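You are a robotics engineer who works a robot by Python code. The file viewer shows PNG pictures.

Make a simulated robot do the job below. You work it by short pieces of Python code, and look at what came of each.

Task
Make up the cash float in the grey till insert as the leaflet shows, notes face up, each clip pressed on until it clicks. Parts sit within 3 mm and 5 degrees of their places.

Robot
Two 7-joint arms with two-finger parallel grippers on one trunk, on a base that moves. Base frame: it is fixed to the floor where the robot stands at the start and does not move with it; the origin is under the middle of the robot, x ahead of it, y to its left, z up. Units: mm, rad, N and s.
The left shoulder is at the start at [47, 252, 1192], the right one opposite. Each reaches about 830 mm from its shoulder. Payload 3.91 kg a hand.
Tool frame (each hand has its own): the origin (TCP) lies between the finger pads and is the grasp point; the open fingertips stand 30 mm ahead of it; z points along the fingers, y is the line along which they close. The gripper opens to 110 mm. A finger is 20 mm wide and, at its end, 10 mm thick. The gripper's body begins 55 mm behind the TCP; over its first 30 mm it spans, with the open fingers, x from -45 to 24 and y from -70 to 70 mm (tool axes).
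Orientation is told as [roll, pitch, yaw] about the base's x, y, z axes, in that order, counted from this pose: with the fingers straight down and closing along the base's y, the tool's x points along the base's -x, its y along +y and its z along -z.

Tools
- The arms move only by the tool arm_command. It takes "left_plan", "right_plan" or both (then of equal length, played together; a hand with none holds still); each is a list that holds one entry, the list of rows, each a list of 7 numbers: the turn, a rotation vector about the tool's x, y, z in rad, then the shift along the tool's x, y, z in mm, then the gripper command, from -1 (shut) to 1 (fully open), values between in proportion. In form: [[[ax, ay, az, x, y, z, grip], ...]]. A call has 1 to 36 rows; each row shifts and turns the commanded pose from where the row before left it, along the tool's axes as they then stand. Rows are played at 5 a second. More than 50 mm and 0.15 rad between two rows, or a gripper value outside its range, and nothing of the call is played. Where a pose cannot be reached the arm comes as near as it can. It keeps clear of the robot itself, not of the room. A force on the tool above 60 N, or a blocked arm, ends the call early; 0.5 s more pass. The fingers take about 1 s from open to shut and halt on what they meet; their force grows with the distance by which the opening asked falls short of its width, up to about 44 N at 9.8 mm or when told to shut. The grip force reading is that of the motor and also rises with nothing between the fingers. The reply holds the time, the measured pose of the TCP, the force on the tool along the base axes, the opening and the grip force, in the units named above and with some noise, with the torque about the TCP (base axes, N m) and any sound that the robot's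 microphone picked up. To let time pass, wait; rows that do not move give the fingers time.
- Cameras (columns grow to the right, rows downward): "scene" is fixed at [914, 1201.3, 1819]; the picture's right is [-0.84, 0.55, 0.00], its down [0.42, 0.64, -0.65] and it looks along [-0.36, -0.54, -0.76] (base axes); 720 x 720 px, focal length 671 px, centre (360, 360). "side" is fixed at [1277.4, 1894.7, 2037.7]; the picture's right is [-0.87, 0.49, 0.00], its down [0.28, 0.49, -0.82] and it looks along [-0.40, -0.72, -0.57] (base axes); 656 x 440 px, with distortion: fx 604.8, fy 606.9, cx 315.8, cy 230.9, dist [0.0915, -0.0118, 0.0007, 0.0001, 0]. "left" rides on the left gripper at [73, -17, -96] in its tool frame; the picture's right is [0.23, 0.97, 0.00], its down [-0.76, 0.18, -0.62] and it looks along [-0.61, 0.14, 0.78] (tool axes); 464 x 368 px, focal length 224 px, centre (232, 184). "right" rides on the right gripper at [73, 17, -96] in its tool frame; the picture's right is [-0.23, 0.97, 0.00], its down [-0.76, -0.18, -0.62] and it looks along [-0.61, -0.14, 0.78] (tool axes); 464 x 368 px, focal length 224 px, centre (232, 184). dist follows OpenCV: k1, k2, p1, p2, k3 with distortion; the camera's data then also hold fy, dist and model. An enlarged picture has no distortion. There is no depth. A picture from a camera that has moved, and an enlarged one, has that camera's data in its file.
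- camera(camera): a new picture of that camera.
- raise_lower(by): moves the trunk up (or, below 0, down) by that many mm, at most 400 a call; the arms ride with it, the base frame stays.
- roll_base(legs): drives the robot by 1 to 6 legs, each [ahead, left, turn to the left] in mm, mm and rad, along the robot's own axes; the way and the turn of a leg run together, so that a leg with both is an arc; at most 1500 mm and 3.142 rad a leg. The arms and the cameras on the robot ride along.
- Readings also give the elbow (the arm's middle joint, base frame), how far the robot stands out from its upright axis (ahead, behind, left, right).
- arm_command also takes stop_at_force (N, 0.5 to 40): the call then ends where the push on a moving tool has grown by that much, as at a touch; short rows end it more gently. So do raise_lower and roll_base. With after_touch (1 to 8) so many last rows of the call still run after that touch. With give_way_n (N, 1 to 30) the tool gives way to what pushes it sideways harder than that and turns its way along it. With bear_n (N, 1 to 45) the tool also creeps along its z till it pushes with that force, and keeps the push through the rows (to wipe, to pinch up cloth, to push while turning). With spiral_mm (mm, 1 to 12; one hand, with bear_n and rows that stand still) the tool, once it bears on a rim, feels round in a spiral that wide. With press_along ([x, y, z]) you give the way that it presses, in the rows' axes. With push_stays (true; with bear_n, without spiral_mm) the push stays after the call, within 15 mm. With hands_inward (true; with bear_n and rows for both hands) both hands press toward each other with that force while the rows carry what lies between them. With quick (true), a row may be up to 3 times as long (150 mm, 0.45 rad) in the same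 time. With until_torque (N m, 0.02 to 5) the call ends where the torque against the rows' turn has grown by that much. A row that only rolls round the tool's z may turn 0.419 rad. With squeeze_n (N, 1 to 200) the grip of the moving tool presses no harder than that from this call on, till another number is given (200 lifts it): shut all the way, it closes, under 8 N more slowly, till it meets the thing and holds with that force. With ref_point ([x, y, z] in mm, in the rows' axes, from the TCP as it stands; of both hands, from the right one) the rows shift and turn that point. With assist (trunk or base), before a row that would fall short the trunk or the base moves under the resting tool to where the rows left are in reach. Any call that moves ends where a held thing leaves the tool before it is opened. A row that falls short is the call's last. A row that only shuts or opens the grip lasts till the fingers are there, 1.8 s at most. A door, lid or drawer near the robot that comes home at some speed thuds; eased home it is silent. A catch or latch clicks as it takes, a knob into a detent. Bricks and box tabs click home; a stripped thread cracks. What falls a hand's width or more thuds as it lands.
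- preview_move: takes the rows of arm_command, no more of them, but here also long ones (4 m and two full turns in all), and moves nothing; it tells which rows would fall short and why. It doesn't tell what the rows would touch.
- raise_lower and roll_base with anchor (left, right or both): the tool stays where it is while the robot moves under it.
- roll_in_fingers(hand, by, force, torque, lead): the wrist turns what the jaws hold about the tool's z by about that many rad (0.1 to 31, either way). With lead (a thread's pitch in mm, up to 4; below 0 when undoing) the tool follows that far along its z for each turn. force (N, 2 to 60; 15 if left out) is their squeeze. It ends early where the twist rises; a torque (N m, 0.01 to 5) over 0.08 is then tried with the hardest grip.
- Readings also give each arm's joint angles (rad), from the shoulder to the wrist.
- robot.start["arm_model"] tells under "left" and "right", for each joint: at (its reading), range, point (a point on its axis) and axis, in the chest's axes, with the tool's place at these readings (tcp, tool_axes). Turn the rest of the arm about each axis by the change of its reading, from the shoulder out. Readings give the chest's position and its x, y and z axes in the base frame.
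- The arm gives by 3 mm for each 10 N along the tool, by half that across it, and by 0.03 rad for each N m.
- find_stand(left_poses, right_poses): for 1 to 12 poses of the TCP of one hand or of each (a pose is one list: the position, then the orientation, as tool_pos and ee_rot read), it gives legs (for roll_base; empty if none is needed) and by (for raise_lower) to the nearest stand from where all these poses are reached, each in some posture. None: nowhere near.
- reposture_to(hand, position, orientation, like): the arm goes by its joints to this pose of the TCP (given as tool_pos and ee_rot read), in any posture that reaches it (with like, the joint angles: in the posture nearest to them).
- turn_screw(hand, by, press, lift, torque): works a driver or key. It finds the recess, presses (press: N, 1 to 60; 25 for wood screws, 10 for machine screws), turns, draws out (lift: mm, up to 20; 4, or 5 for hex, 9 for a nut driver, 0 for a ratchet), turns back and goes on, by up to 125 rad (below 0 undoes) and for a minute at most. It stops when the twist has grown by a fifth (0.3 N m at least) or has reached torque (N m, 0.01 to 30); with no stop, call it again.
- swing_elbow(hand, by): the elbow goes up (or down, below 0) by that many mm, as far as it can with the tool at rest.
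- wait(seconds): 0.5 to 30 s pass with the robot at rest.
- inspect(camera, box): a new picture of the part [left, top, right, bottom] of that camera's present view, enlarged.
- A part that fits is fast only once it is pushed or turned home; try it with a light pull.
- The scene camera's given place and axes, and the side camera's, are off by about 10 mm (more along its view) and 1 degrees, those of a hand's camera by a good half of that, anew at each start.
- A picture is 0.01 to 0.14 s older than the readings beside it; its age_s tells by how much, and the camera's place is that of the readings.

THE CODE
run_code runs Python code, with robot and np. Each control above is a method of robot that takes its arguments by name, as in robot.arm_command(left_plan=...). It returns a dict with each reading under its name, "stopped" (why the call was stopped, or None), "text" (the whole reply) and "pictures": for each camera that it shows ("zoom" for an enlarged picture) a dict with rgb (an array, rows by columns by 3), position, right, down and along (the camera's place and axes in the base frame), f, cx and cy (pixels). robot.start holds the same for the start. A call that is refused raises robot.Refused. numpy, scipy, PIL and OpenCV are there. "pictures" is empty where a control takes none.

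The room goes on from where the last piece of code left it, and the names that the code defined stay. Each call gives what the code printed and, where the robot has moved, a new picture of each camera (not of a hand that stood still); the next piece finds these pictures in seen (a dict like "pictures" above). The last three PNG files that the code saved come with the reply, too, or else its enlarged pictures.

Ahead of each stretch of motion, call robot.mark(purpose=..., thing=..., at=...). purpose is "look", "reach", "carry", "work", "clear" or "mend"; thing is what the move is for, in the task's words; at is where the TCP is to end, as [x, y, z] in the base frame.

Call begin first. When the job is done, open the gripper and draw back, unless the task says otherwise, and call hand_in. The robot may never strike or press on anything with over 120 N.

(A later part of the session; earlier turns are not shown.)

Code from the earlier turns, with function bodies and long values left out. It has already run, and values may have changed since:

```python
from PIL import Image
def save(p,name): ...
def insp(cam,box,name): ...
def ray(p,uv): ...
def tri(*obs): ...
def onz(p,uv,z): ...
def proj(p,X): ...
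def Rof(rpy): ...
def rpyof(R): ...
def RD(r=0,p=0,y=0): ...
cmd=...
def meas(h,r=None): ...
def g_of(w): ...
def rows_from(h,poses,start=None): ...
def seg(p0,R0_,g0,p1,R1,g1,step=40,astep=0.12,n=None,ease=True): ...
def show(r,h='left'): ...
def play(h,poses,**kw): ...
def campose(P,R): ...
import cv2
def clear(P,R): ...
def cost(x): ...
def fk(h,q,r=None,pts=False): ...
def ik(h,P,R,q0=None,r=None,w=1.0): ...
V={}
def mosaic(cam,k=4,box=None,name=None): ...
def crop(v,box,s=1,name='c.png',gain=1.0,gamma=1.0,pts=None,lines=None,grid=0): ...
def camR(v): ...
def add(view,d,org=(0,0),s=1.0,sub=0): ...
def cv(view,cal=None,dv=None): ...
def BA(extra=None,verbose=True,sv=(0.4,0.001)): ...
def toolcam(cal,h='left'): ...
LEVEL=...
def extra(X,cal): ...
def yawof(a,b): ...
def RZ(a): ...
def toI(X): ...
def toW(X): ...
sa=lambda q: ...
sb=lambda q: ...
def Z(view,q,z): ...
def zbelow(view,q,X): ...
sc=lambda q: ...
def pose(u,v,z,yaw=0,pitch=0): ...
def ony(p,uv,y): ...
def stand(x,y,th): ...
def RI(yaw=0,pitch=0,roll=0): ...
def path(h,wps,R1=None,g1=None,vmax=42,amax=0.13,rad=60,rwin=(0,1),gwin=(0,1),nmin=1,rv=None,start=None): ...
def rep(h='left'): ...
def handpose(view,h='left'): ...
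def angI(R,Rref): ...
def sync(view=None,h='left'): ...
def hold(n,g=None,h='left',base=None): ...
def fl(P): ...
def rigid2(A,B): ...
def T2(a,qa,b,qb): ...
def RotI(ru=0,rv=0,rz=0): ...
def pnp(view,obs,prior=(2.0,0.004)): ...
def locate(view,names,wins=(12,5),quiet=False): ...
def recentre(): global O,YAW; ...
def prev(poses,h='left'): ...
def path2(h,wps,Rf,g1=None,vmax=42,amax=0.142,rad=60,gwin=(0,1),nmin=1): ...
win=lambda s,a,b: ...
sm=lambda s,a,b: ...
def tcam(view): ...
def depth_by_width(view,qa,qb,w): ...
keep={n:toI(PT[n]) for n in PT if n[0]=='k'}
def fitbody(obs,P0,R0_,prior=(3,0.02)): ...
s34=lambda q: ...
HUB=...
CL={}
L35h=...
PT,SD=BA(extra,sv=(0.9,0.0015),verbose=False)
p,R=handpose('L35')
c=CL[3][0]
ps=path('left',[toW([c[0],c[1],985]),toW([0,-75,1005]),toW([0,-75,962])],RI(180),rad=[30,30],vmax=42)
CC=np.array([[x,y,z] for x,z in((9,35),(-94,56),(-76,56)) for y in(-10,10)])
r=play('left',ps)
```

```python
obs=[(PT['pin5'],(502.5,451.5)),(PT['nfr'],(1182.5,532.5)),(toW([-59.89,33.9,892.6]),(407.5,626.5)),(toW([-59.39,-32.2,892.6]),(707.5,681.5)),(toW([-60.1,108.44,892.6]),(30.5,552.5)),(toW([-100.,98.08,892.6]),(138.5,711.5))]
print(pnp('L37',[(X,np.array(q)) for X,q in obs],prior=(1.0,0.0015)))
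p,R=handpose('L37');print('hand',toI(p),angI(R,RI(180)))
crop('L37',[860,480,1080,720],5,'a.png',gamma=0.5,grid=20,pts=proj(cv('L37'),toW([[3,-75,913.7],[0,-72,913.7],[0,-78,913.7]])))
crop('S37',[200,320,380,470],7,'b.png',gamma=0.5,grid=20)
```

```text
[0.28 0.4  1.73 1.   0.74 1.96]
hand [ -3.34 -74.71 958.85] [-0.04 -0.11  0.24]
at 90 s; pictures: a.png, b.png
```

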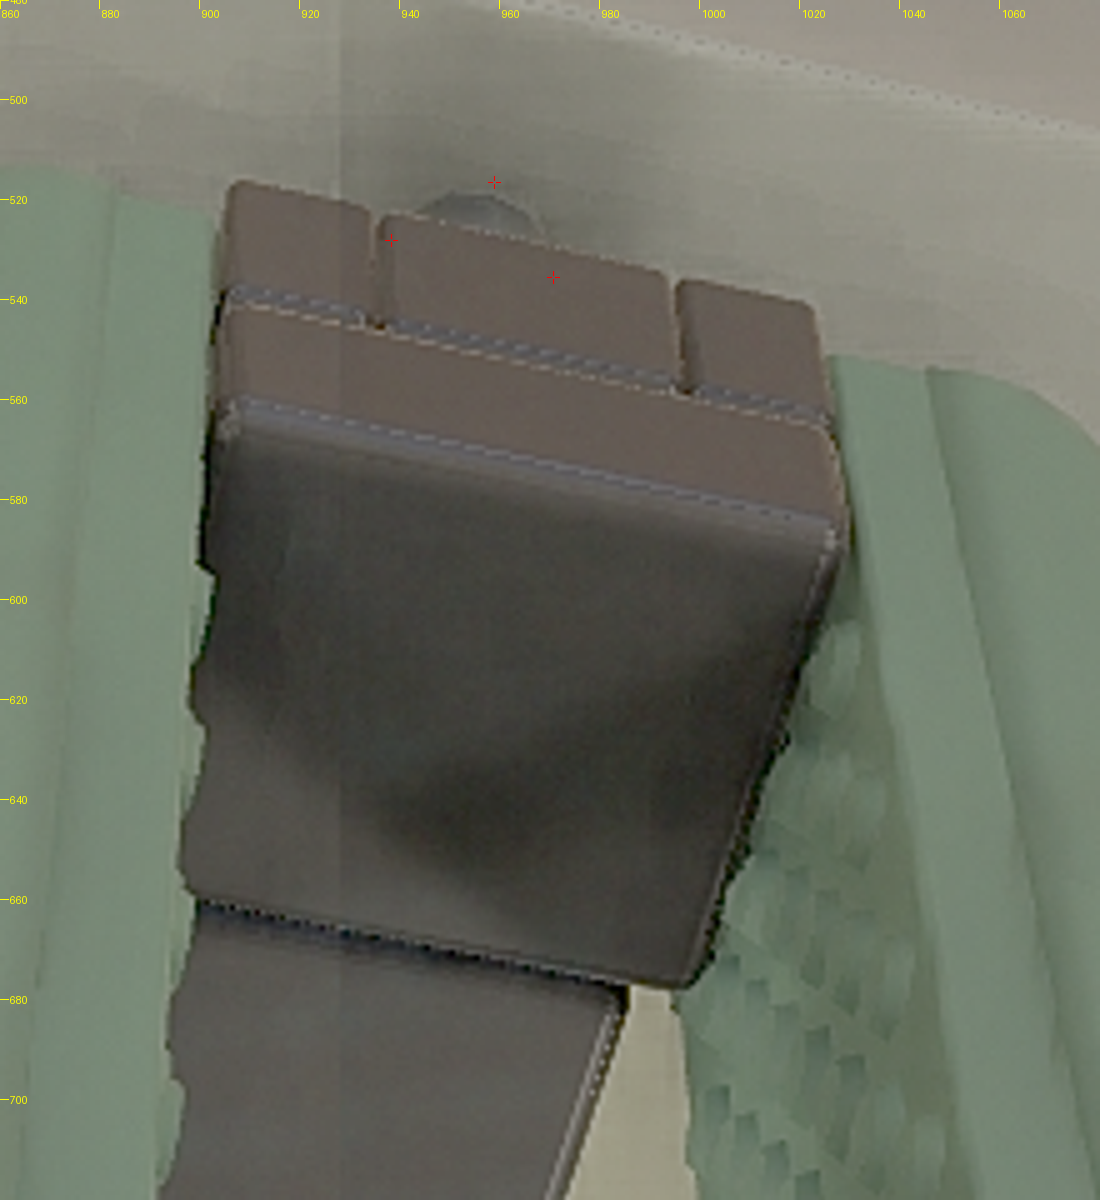

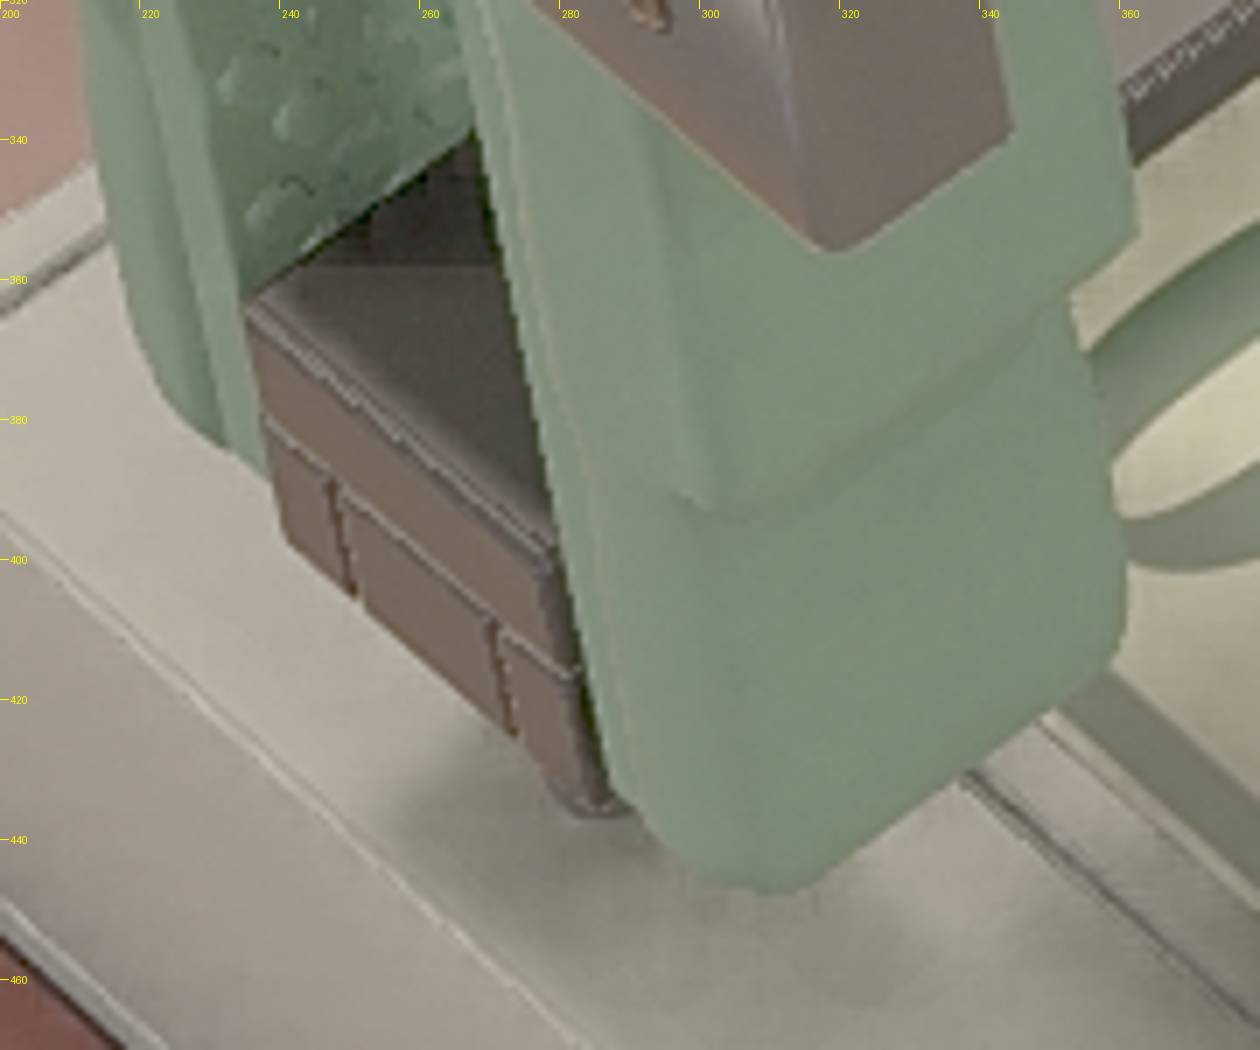

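```python
s=[T2('L37',a,'S37',b) for a,b in[((935,522),(273.5,426)),((994.5,535),(251,406)),((935.5,545.5),(270.5,409)),((997,559),(247.3,389))]]
for q in s: print(q,R.T@(toW(q[0])-p))
print('hub near edge',Z('L37',(950,668),940.3),'arm',Z('L37',(986,678),940),Z('L37',(931,848),940))
print('foot',Z('S37',(517,311),903),Z('S37',(559,281),903),Z('S37',(513,225),940),Z('S37',(477,196),940))
```

```text
(array([  7.25, -69.54, 927.7 ]), [0.0, 0.0]) [10.55 -5.15 31.16]
(array([  7.36, -79.52, 927.7 ]), [0.1, 0.1]) [10.62  4.83 31.17]
(array([  6.92, -69.68, 935.1 ]), [0.1, 0.1]) [10.23 -5.   23.76]
(array([  7.26, -79.5 , 935.6 ]), [0.1, 0.1]) [10.54  4.82 23.27]
hub near edge [-11.35 -76.67 940.3 ] arm [-12.05 -83.01 940.  ] [-52.86 -83.61 940.  ]
foot [-79.63 -68.83 903.  ] [-95.88 -68.6  903.  ] [-82.1  -68.86 940.  ] [-82.01 -84.49 940.  ]
at 90 s; pictures: none, as the robot has not moved
```

```python
print('L36',depth_by_width('L36',(475.5,233),(565.5,253),10.0),depth_by_width('L36',(476,268),(568,289),10.0))
print('L37',depth_by_width('L37',(934.5,521.5),(994,534.5),10.0))
print('L36 at z',[onz(tcam('L36'),q,31.2) for q in[(476,233.5),(566,253.5)]],[onz(tcam('L36'),q,34.5) for q in[(476,233.5),(566,253.5)]])
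print('L37 at z',[onz(tcam('L37'),q,31.2) for q in[(935,522),(994.5,535)]],[onz(tcam('L37'),q,34.5) for q in[(935,522),(994.5,535)]])
p,R=handpose('L37')
Q=np.array([[10,-9.5,30],[10,9.5,30],[10,-19.5,30],[-10,-19.5,30],[10,19.5,30]])
crop('S37',[200,320,380,470],7,'b.png',gamma=0.5,grid=20,pts=proj(cv('S37'),np.vstack([p+Q@R.T,toW([[2.9,-75,913.7],[0,-72.1,913.7]])])))
print(proj(cv('S37'),PT['pin5']),proj(cv('S37'),PT['nfr']))
```

```text
L36 (np.float64(31.1), array([10.51, -4.96, 31.1 ]), array([10.54,  5.04, 31.1 ])) (np.float64(25.5), array([ 9.26, -4.6 , 25.5 ]), array([ 9.18,  5.4 , 25.5 ]))
L37 (np.float64(31.900000000000002), array([10.26, -5.05, 31.9 ]), array([10.32,  4.95, 31.9 ]))
L36 at z [array([10.47, -4.94, 31.2 ]), array([10.49,  5.06, 31.2 ])] [array([ 8.97, -4.58, 34.5 ]), array([ 8.99,  5.68, 34.5 ])]
L37 at z [array([10.58, -5.13, 31.2 ]), array([10.64,  4.82, 31.2 ])] [array([ 9.09, -4.77, 34.5 ]), array([ 9.15,  5.42, 34.5 ])]
[458.71 567.32] [174.05 372.05]
at 90 s; pictures: b.png
```

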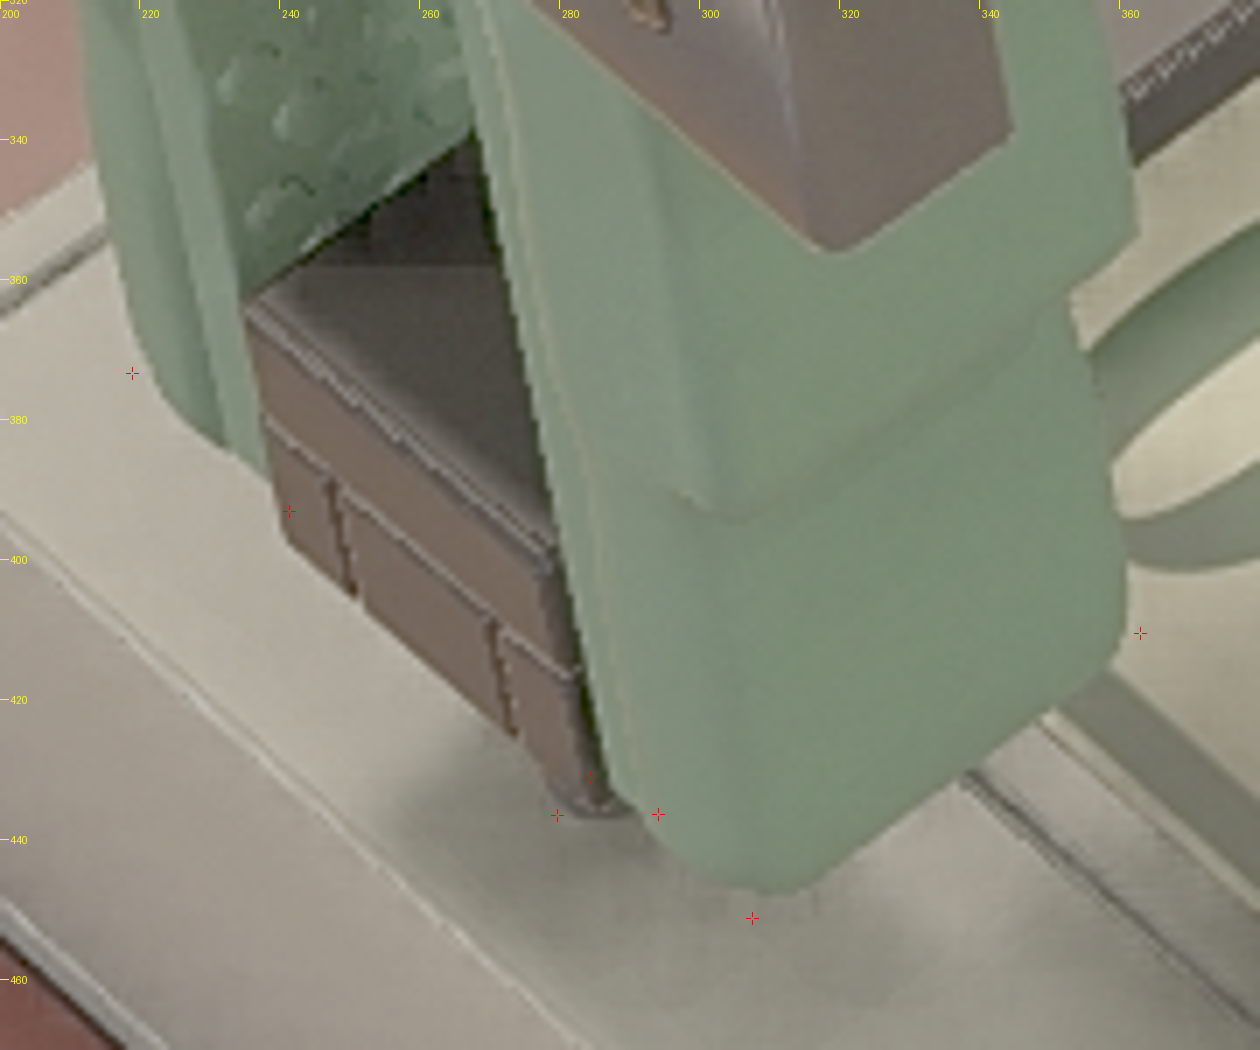

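```python
sync('L37');P0=toI(cmd['left']['p']);Rk=cmd['left']['R']
robot.mark(purpose='work',thing='first clip',at=fl(toW(P0+[1.8,-0.4,-14])))
ps=[(toW(P0+[1.8,-0.4,-d]),Rk,-1) for d in(1.5,4,6.5,9,11,13,14.5,16)]
r=play('left',ps,stop_at_force=6);rep();print(r['text'][:700])
mosaic('left',4,[116,92,348,184],'L38');mosaic('scene',6,[210,330,330,450],'S38');
```

```text
t 92.6 stop stopped in row 8 (left hand): the force on the tool changed by as much as was asked; the commanded pose now lies on the row's line, as far along as the tool got pos [667.3, 536.9, 947.2] rpy [  -0.06    0.06 -169.31] F [0.0, -0.5, 1.2] T [0.0, 0.02, 0.02] gap 19.0 gf 43.9
    left joints allow a turn about the tool's z of [3.491, -2.443]
    heard snap
    stopped in row 8 (left hand) the force on the tool changed by as much as was asked; the commanded pose now lies on the row's line, as far along as the tool got
  I meas [ -2.19 -76.16 947.2 ] cmd [ -1.54 -75.11 942.85] rot err [0.1  0.06 0.15] F(I) [-0.09 -0.49  1.2 ] q [-0.641, 1.562, 0.841, 1.679, -1.593, 1.412, 0.552] elbow [-275.   54. 1185.]
t: 92.6
left_tool_pos: [667.3, 536.9, 947.2]
left_ee_rot: [-0.001, 0.001, -2.955]
left_force: [0.0, -0.5, 1.2]
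left_torque: [0.0, 0.02, 0.02]
left_finger_gap: 19.0
left_gripper_force: 43.9
left_joint angles: [-0.641, 1.562, 0.841, 1.679, -1.593, 1.412, 0.552]
left_elbow: [375.6, 616.0, 1185.3]
right_tool_pos: [492.8, -268.3, 1199.6]
right_ee_rot: [0.0, 0.0, -0.265]
right_force: [-0.2, 0.2, 0.9]
right_torque: [-0.01, 0.01, 0.0]
right_finger_gap: 109.8
right_gripper_force: 0.0
right_joint angles: [2.382, 0.871, -1.527, 1.895, -1.161, 1.836, -2.054]
right_elbow: [272.3, -465.3, 1297.8]
left joints allow a turn about the tool's z of: [3.491, -2.443]
trunk travel left (down, up): [-450.0, 64.0]
r
at 93 s; pictures: scene, left, side, L38.png, S38.png
```

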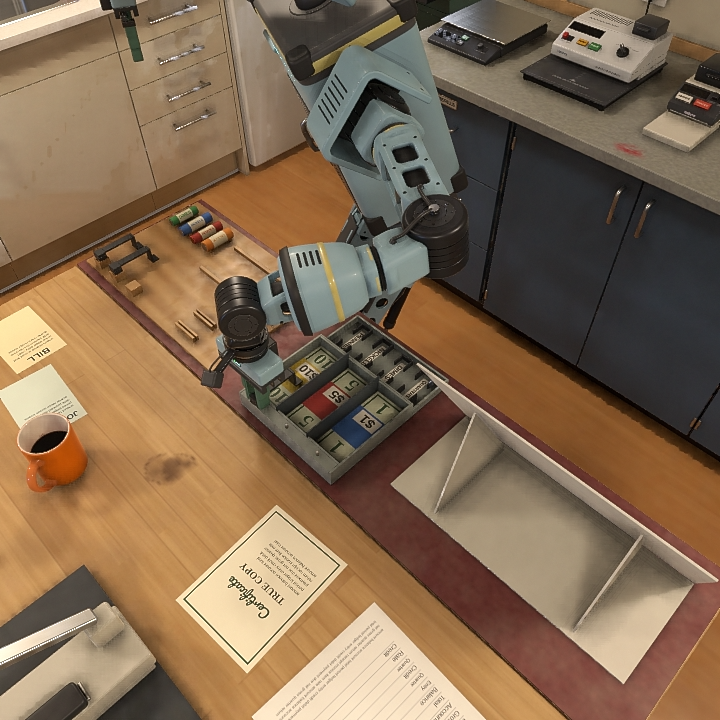

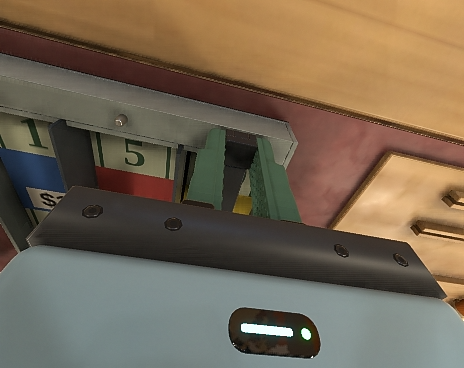

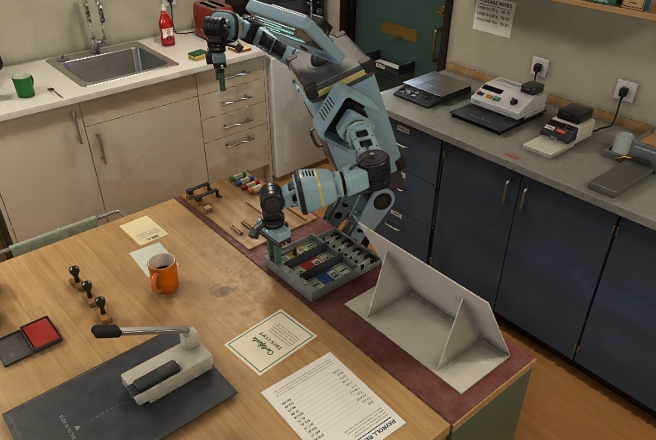

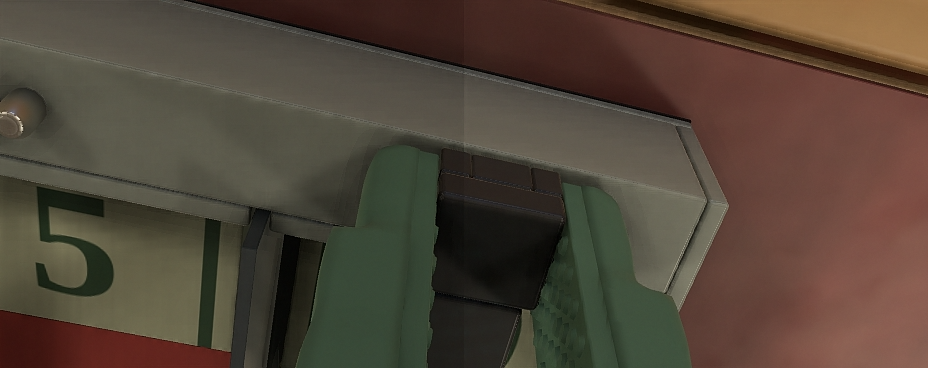

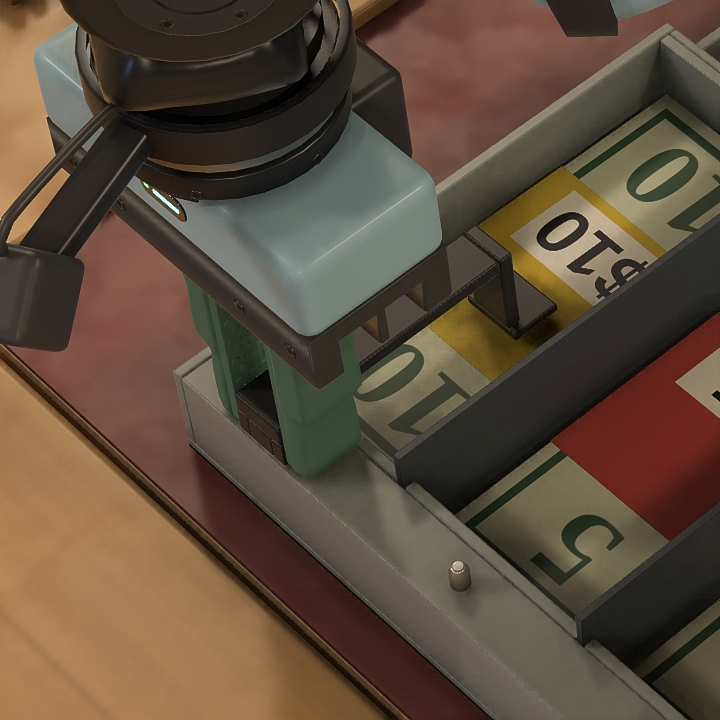

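```python
obs=[(PT['pin5'],(9.5,124.5)),(PT['nfr'],(729.5,205.5)),(toW([-59.39,-32.2,892.6]),(231.5,352.5))]
print(pnp('L38',[(X,np.array(q)) for X,q in obs],prior=(1.0,0.0015)))
p,R=handpose('L38');print('hand',toI(p),angI(R,RI(180)))
crop('L38',[400,110,620,330],5,'a.png',gamma=0.5,grid=20)
crop('S38',[200,350,380,500],7,'b.png',gamma=0.5,grid=20)
```

```text
[0.52 0.1  1.37]
hand [ -1.47 -74.76 946.75] [ 0.02 -0.08  0.24]
at 93 s; pictures: a.png, b.png
```

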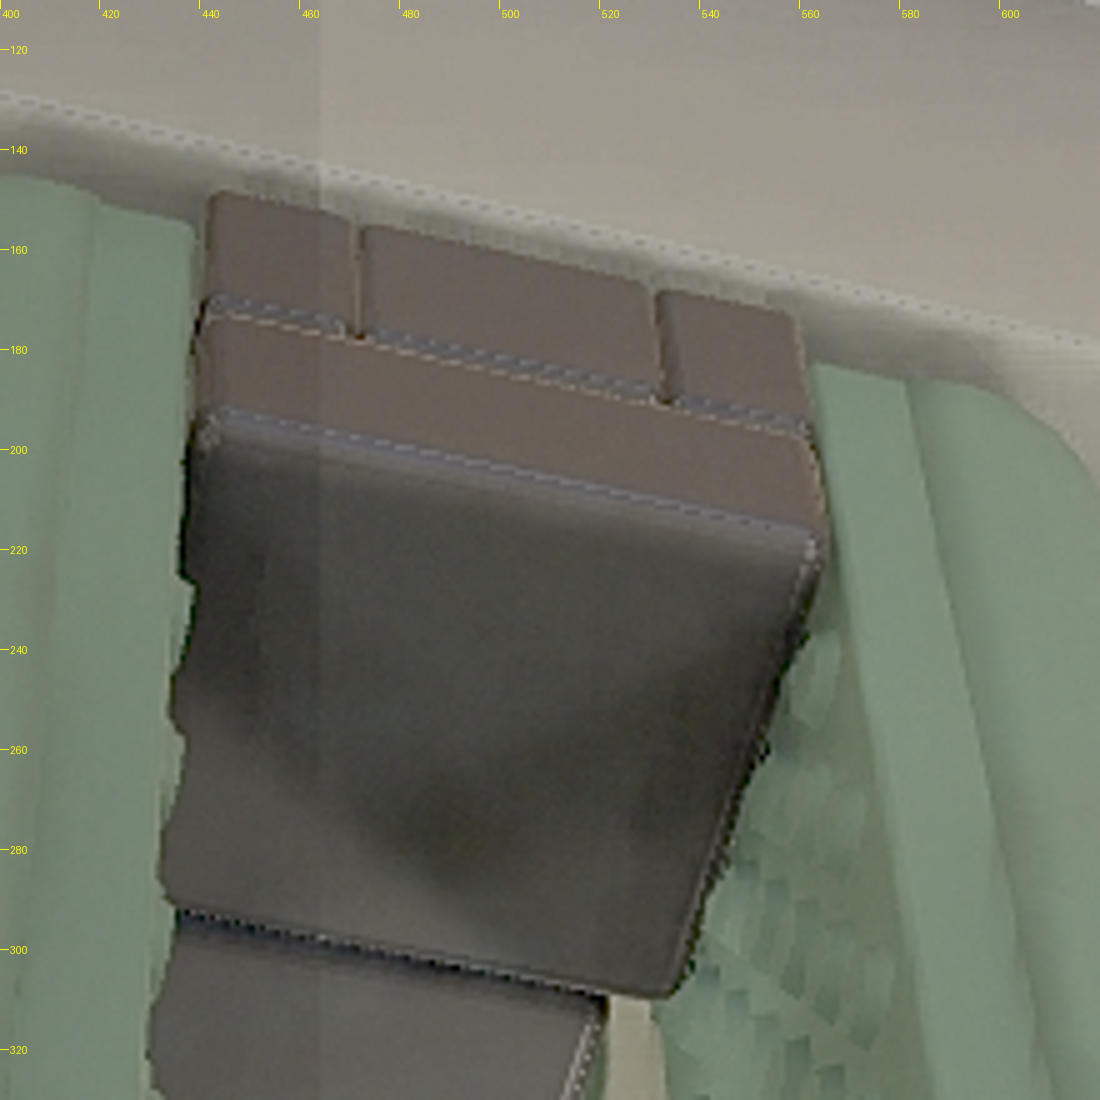

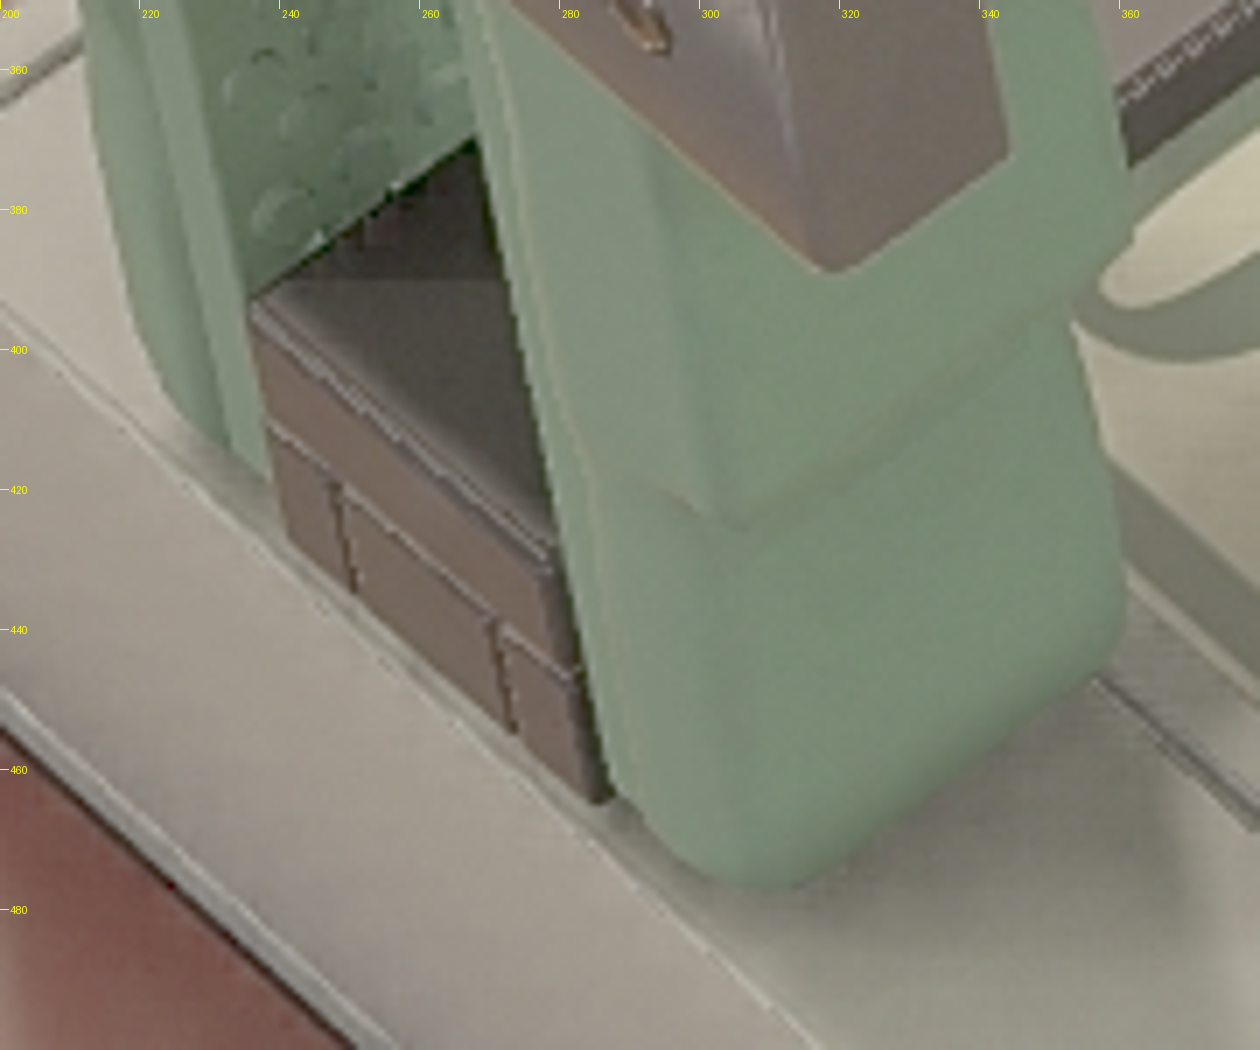

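```python
sync('L38');P0=cmd['left']['p'].copy();Rk=cmd['left']['R']
ps=[(P0+[0,0,-d],Rk,-1) for d in(1.5,3,4,4,4)]
r=play('left',ps);rep()
mosaic('left',4,[116,92,348,184],'L39');mosaic('scene',6,[210,330,330,450],'S39');
crop('S39',[200,350,380,500],7,'b.png',gamma=0.5,grid=20)
```

```text
t 93.6 stop None pos [667.3, 536.9, 947.2] rpy [  -0.06    0.06 -169.31] F [-2.1, -1.3, 9.3] T [0.04, 0.14, -0.02] gap 19.0 gf 43.7
    left joints allow a turn about the tool's z of [3.491, -2.443]
  I meas [ -2.19 -76.16 947.2 ] cmd [ -1.47 -74.76 942.75] rot err [0.04 0.02 0.15] F(I) [-2.3 -0.9  9.3] q [-0.641, 1.564, 0.838, 1.674, -1.59, 1.408, 0.55] elbow [-275.   59. 1188.]
at 94 s; pictures: scene, side, L39.png, S39.png, b.png
```

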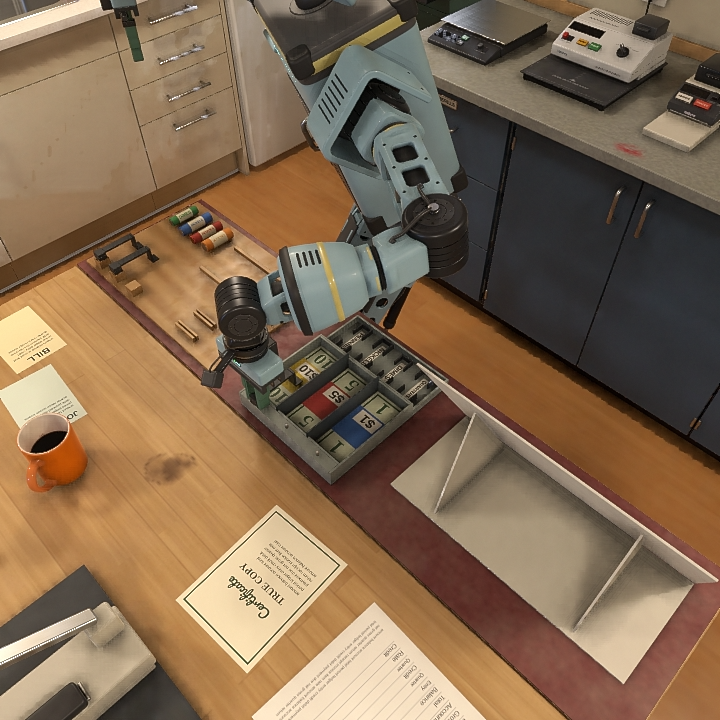

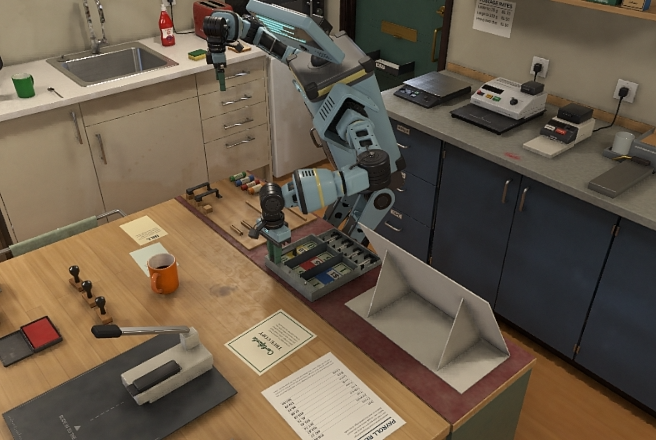

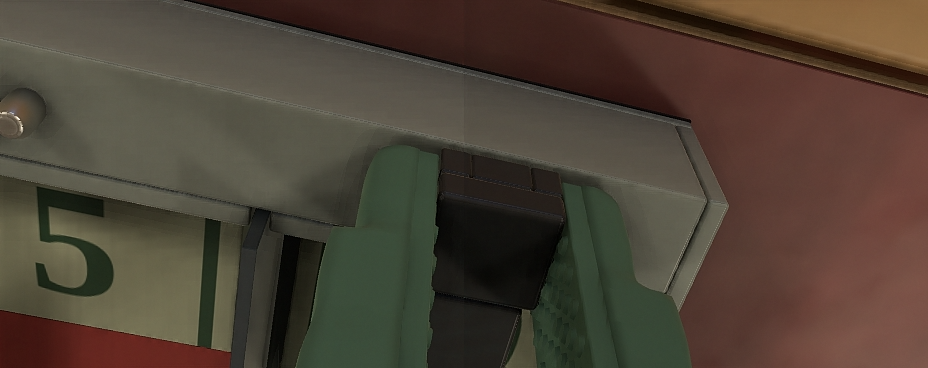

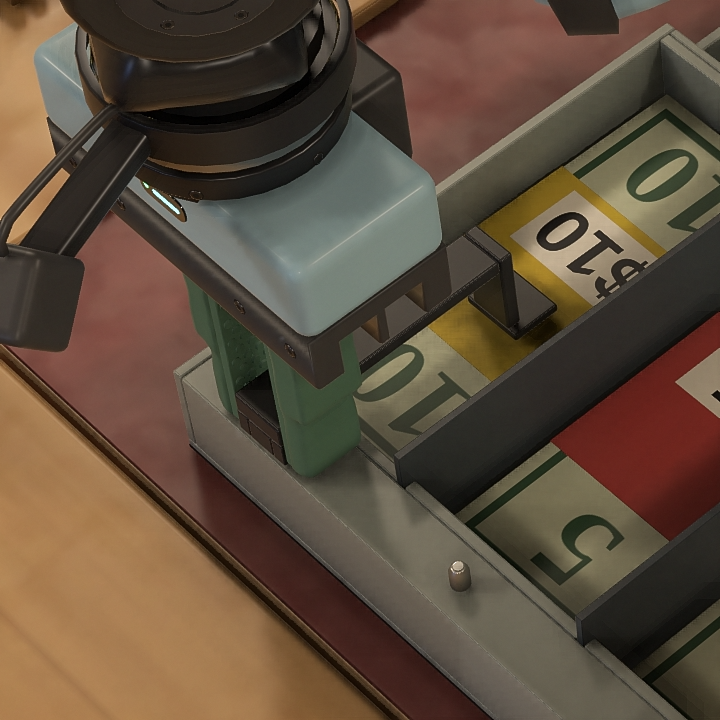

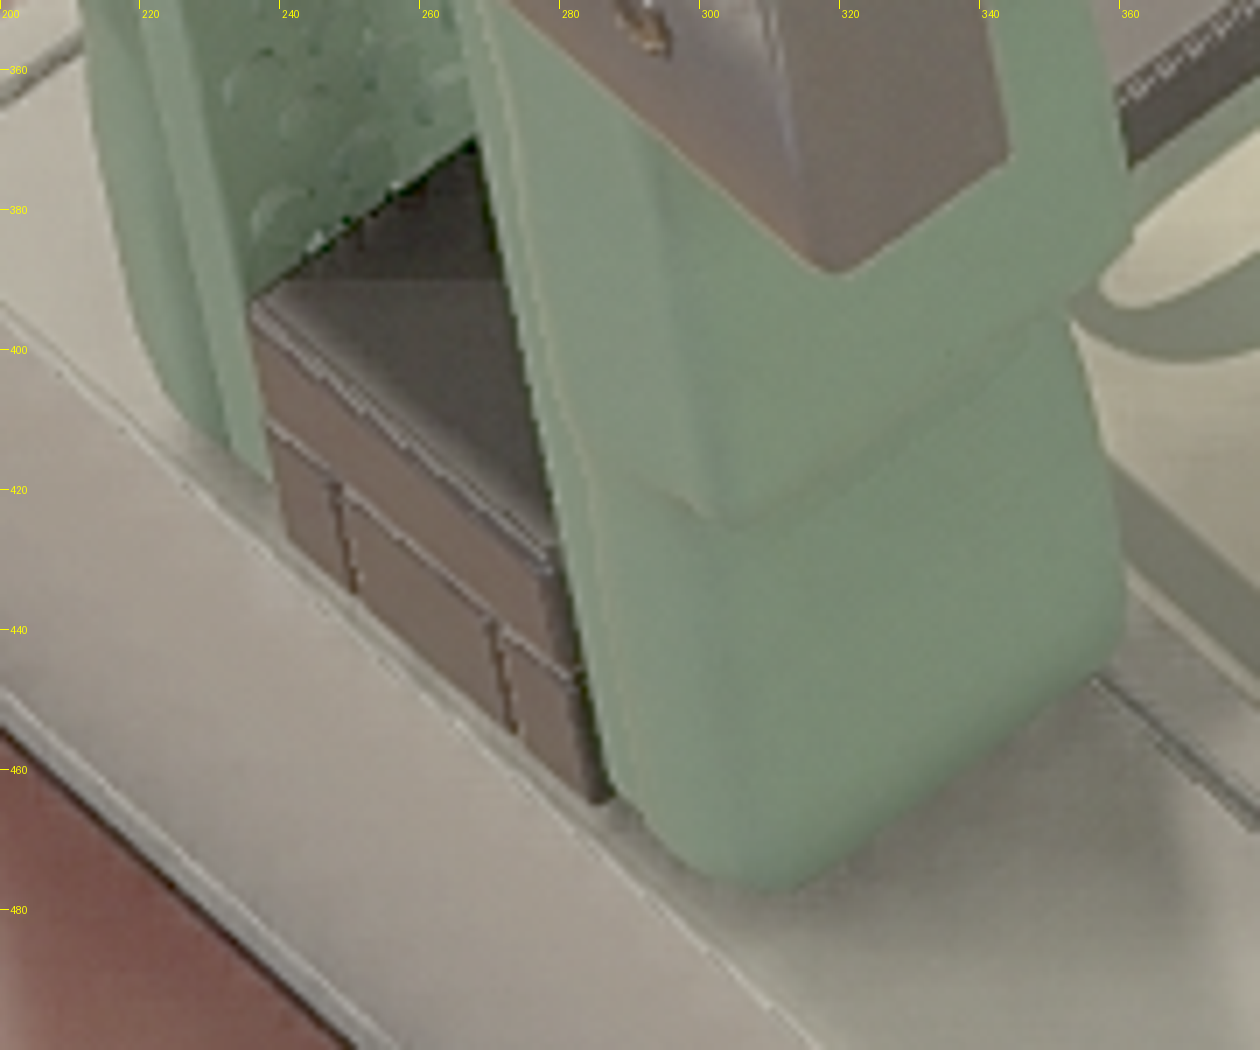

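```python
ps=[(P0+[0,0,d],Rk,-1) for d in(-1,1,2,2,2)]
r=play('left',ps);rep()
mosaic('scene',6,[210,330,330,450],'S40');
def diffimg(a,b,name='a.png',s=2):
    g0=cv2.cvtColor(V[a]['rgb'],cv2.COLOR_RGB2GRAY).astype(float);g1=cv2.cvtColor(V[b]['rgb'],cv2.COLOR_RGB2GRAY).astype(float);g1*=g0.mean()/g1.mean()
    d=(np.clip(np.dstack([g0,g1,g1])/255,0,1)**0.7*255).astype(np.uint8);Image.fromarray(d).resize((d.shape[1]*s,d.shape[0]*s),Image.BICUBIC).save(name)
diffimg('S39','S40')
```

```text
t 94.7 stop None pos [667.3, 537.0, 947.2] rpy [   0.06    0.06 -169.31] F [2.5, -4.7, -5.2] T [-0.05, 0.01, -0.01] gap 19.0 gf 43.8
    left joints allow a turn about the tool's z of [3.491, -2.443]
  I meas [ -2.17 -76.06 947.2 ] cmd [ -1.47 -74.76 948.75] rot err [-0.07  0.02  0.15] F(I) [ 1.62 -5.07 -5.2 ] q [-0.635, 1.559, 0.84, 1.681, -1.593, 1.415, 0.552] elbow [-278.   58. 1185.]
at 95 s; pictures: scene, side, S40.png, a.png
```

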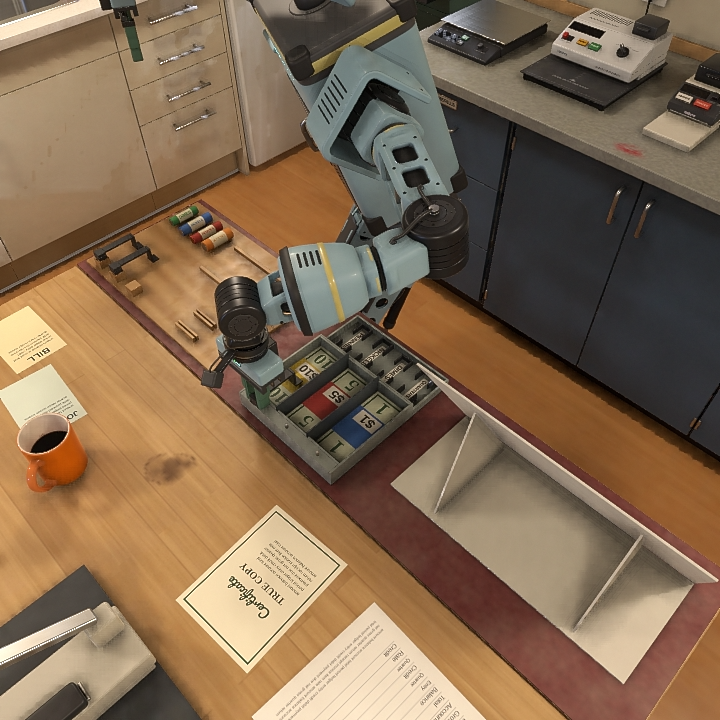

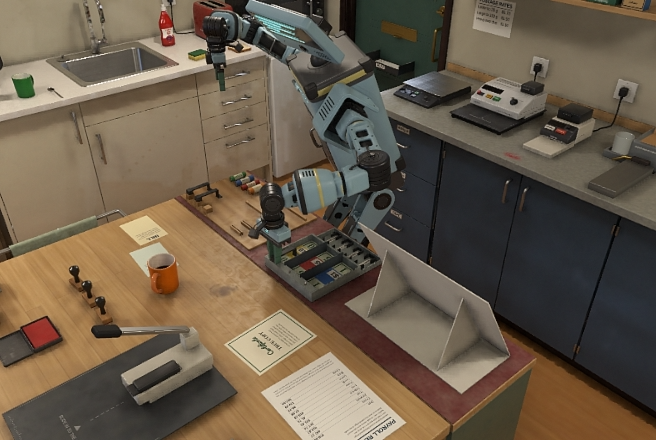

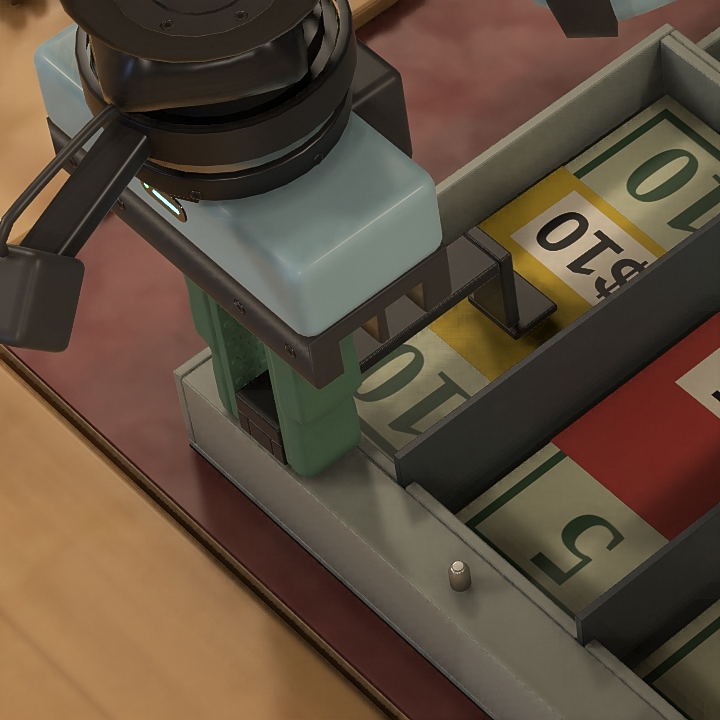

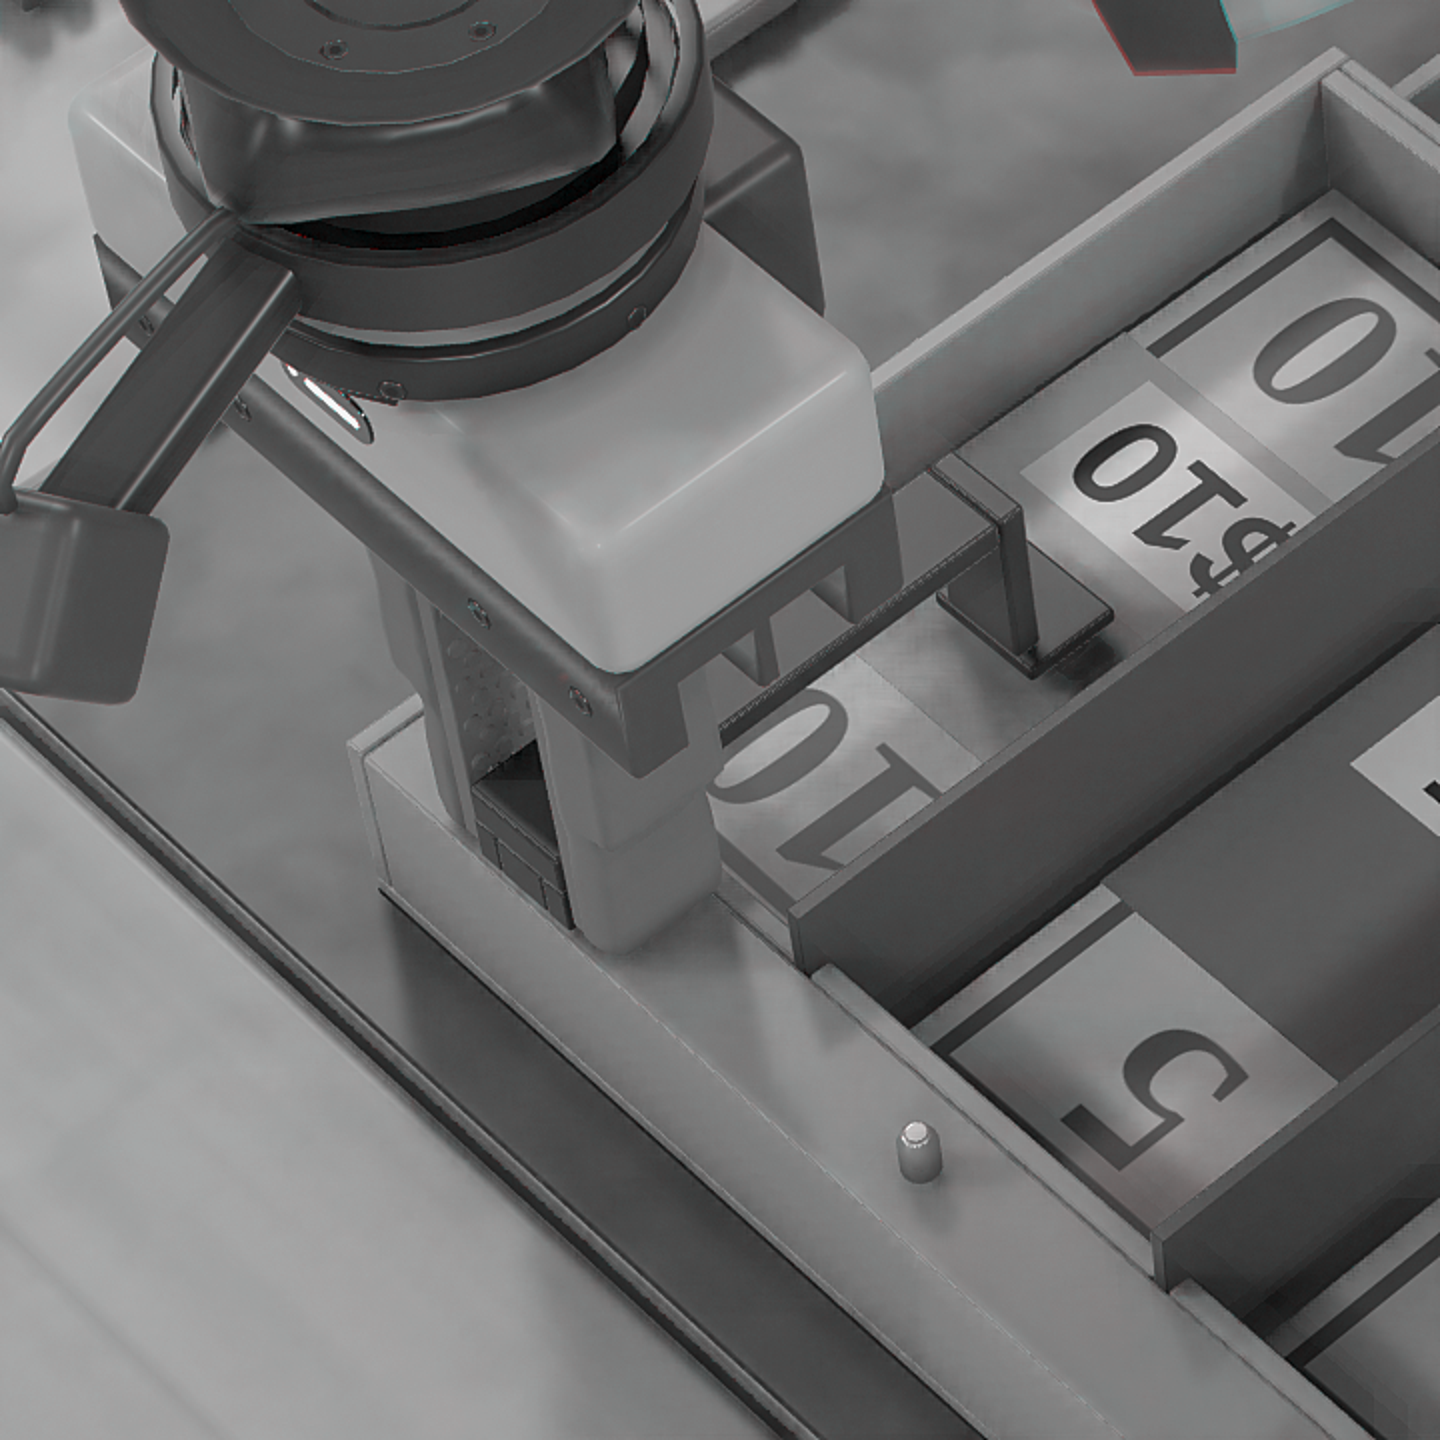

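```python
robot.mark(purpose='clear',thing='first clip',at=fl(P0+[0,0,40]))
r=play('left',hold(1,g_of(32)));rep()
Pi=toI(cmd['left']['p']);c=CL[2][0]
ps=path('left',[toW([Pi[0],Pi[1],988]),toW([c[0],c[1],990]),toW([c[0],c[1],963])],RI(180),rad=[25,22])
prev(ps+[(toW([c[0],c[1],940]),RI(180),0)])
c=CL[1][0]
prev([(toW([Pi[0],Pi[1],988]),RI(180),0),(toW([c[0],c[1],990]),RI(180),0),(toW([c[0],c[1],940]),RI(180),0)])
```

```text
t 96.2 stop None pos [667.3, 536.9, 947.1] rpy [  -0.06    0.06 -169.31] F [0.1, -0.4, 0.4] T [0.01, 0.01, -0.02] gap 31.7 gf 0.0
    left joints allow a turn about the tool's z of [3.491, -2.443]
  I meas [ -2.19 -76.16 947.1 ] cmd [ -1.47 -74.76 948.75] rot err [0.04 0.02 0.15] F(I) [ 0.03 -0.41  0.4 ] q [-0.637, 1.562, 0.836, 1.679, -1.593, 1.412, 0.553] elbow [-279.   56. 1186.]
16 every row is in reach
3 every row is in reach
at 96 s; pictures: scene, left, side
```

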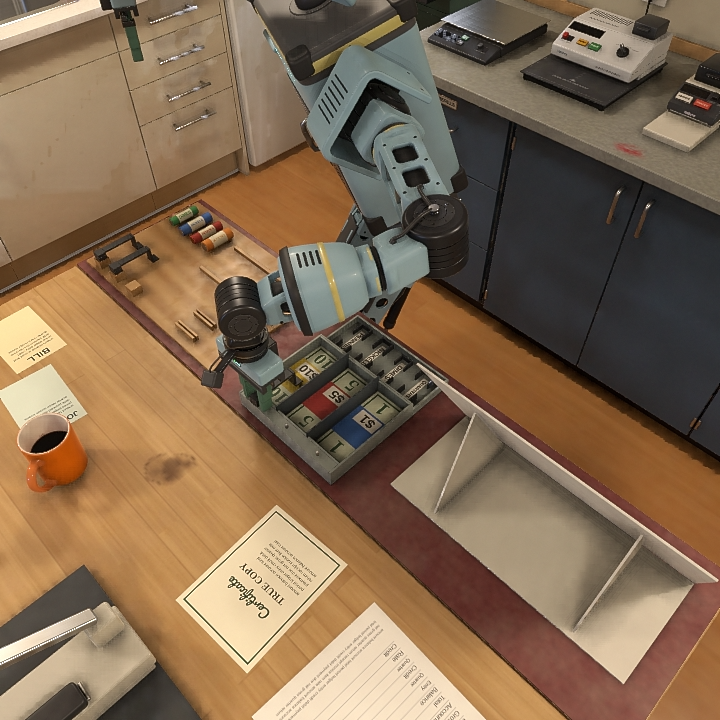

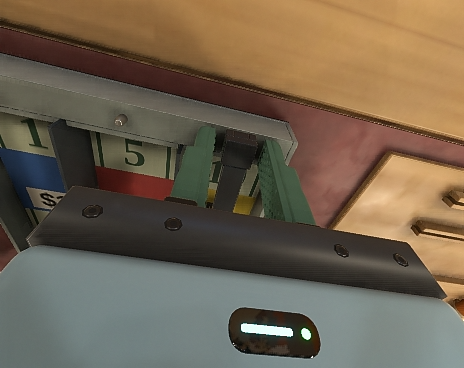

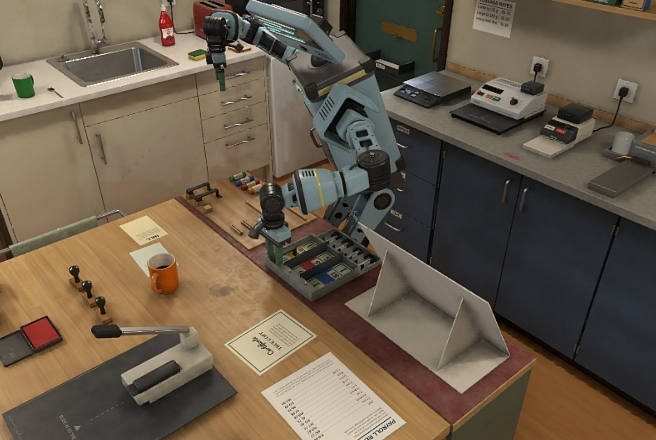

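```python
sync('L38');Pi=toI(cmd['left']['p']);c=CL[2][0]
robot.mark(purpose='reach',thing='second clip',at=fl(toW([c[0],c[1],941])))
ps=path('left',[toW([Pi[0],Pi[1],997]),toW([c[0],c[1],992]),toW([c[0],c[1],962])],RI(180),rad=[25,22])
r=play('left',ps);rep()
mosaic('left',4,[116,92,464,276],'L41');mosaic('scene',6,[230,340,350,460],'S41');
```

```text
t 101.8 stop None pos [741.5, 70.4, 966.9] rpy [   0.4    -0.06 -170.  ] F [0.0, -0.4, 0.1] T [-0.01, 0.0, -0.01] gap 31.7 gf 0.1
    left joints allow a turn about the tool's z of [4.189, -1.745]
    heard pop
  I meas [ -12.66 -548.4   966.9 ] cmd [ -13.17 -548.94  962.  ] rot err [-0.4   0.06 -0.3 ] F(I) [-0.07 -0.39  0.1 ] q [1.583, 0.403, -1.115, 1.356, -1.953, 1.791, 1.278] elbow [-126. -267. 1099.]
at 102 s; pictures: scene, left, side, L41.png, S41.png
```

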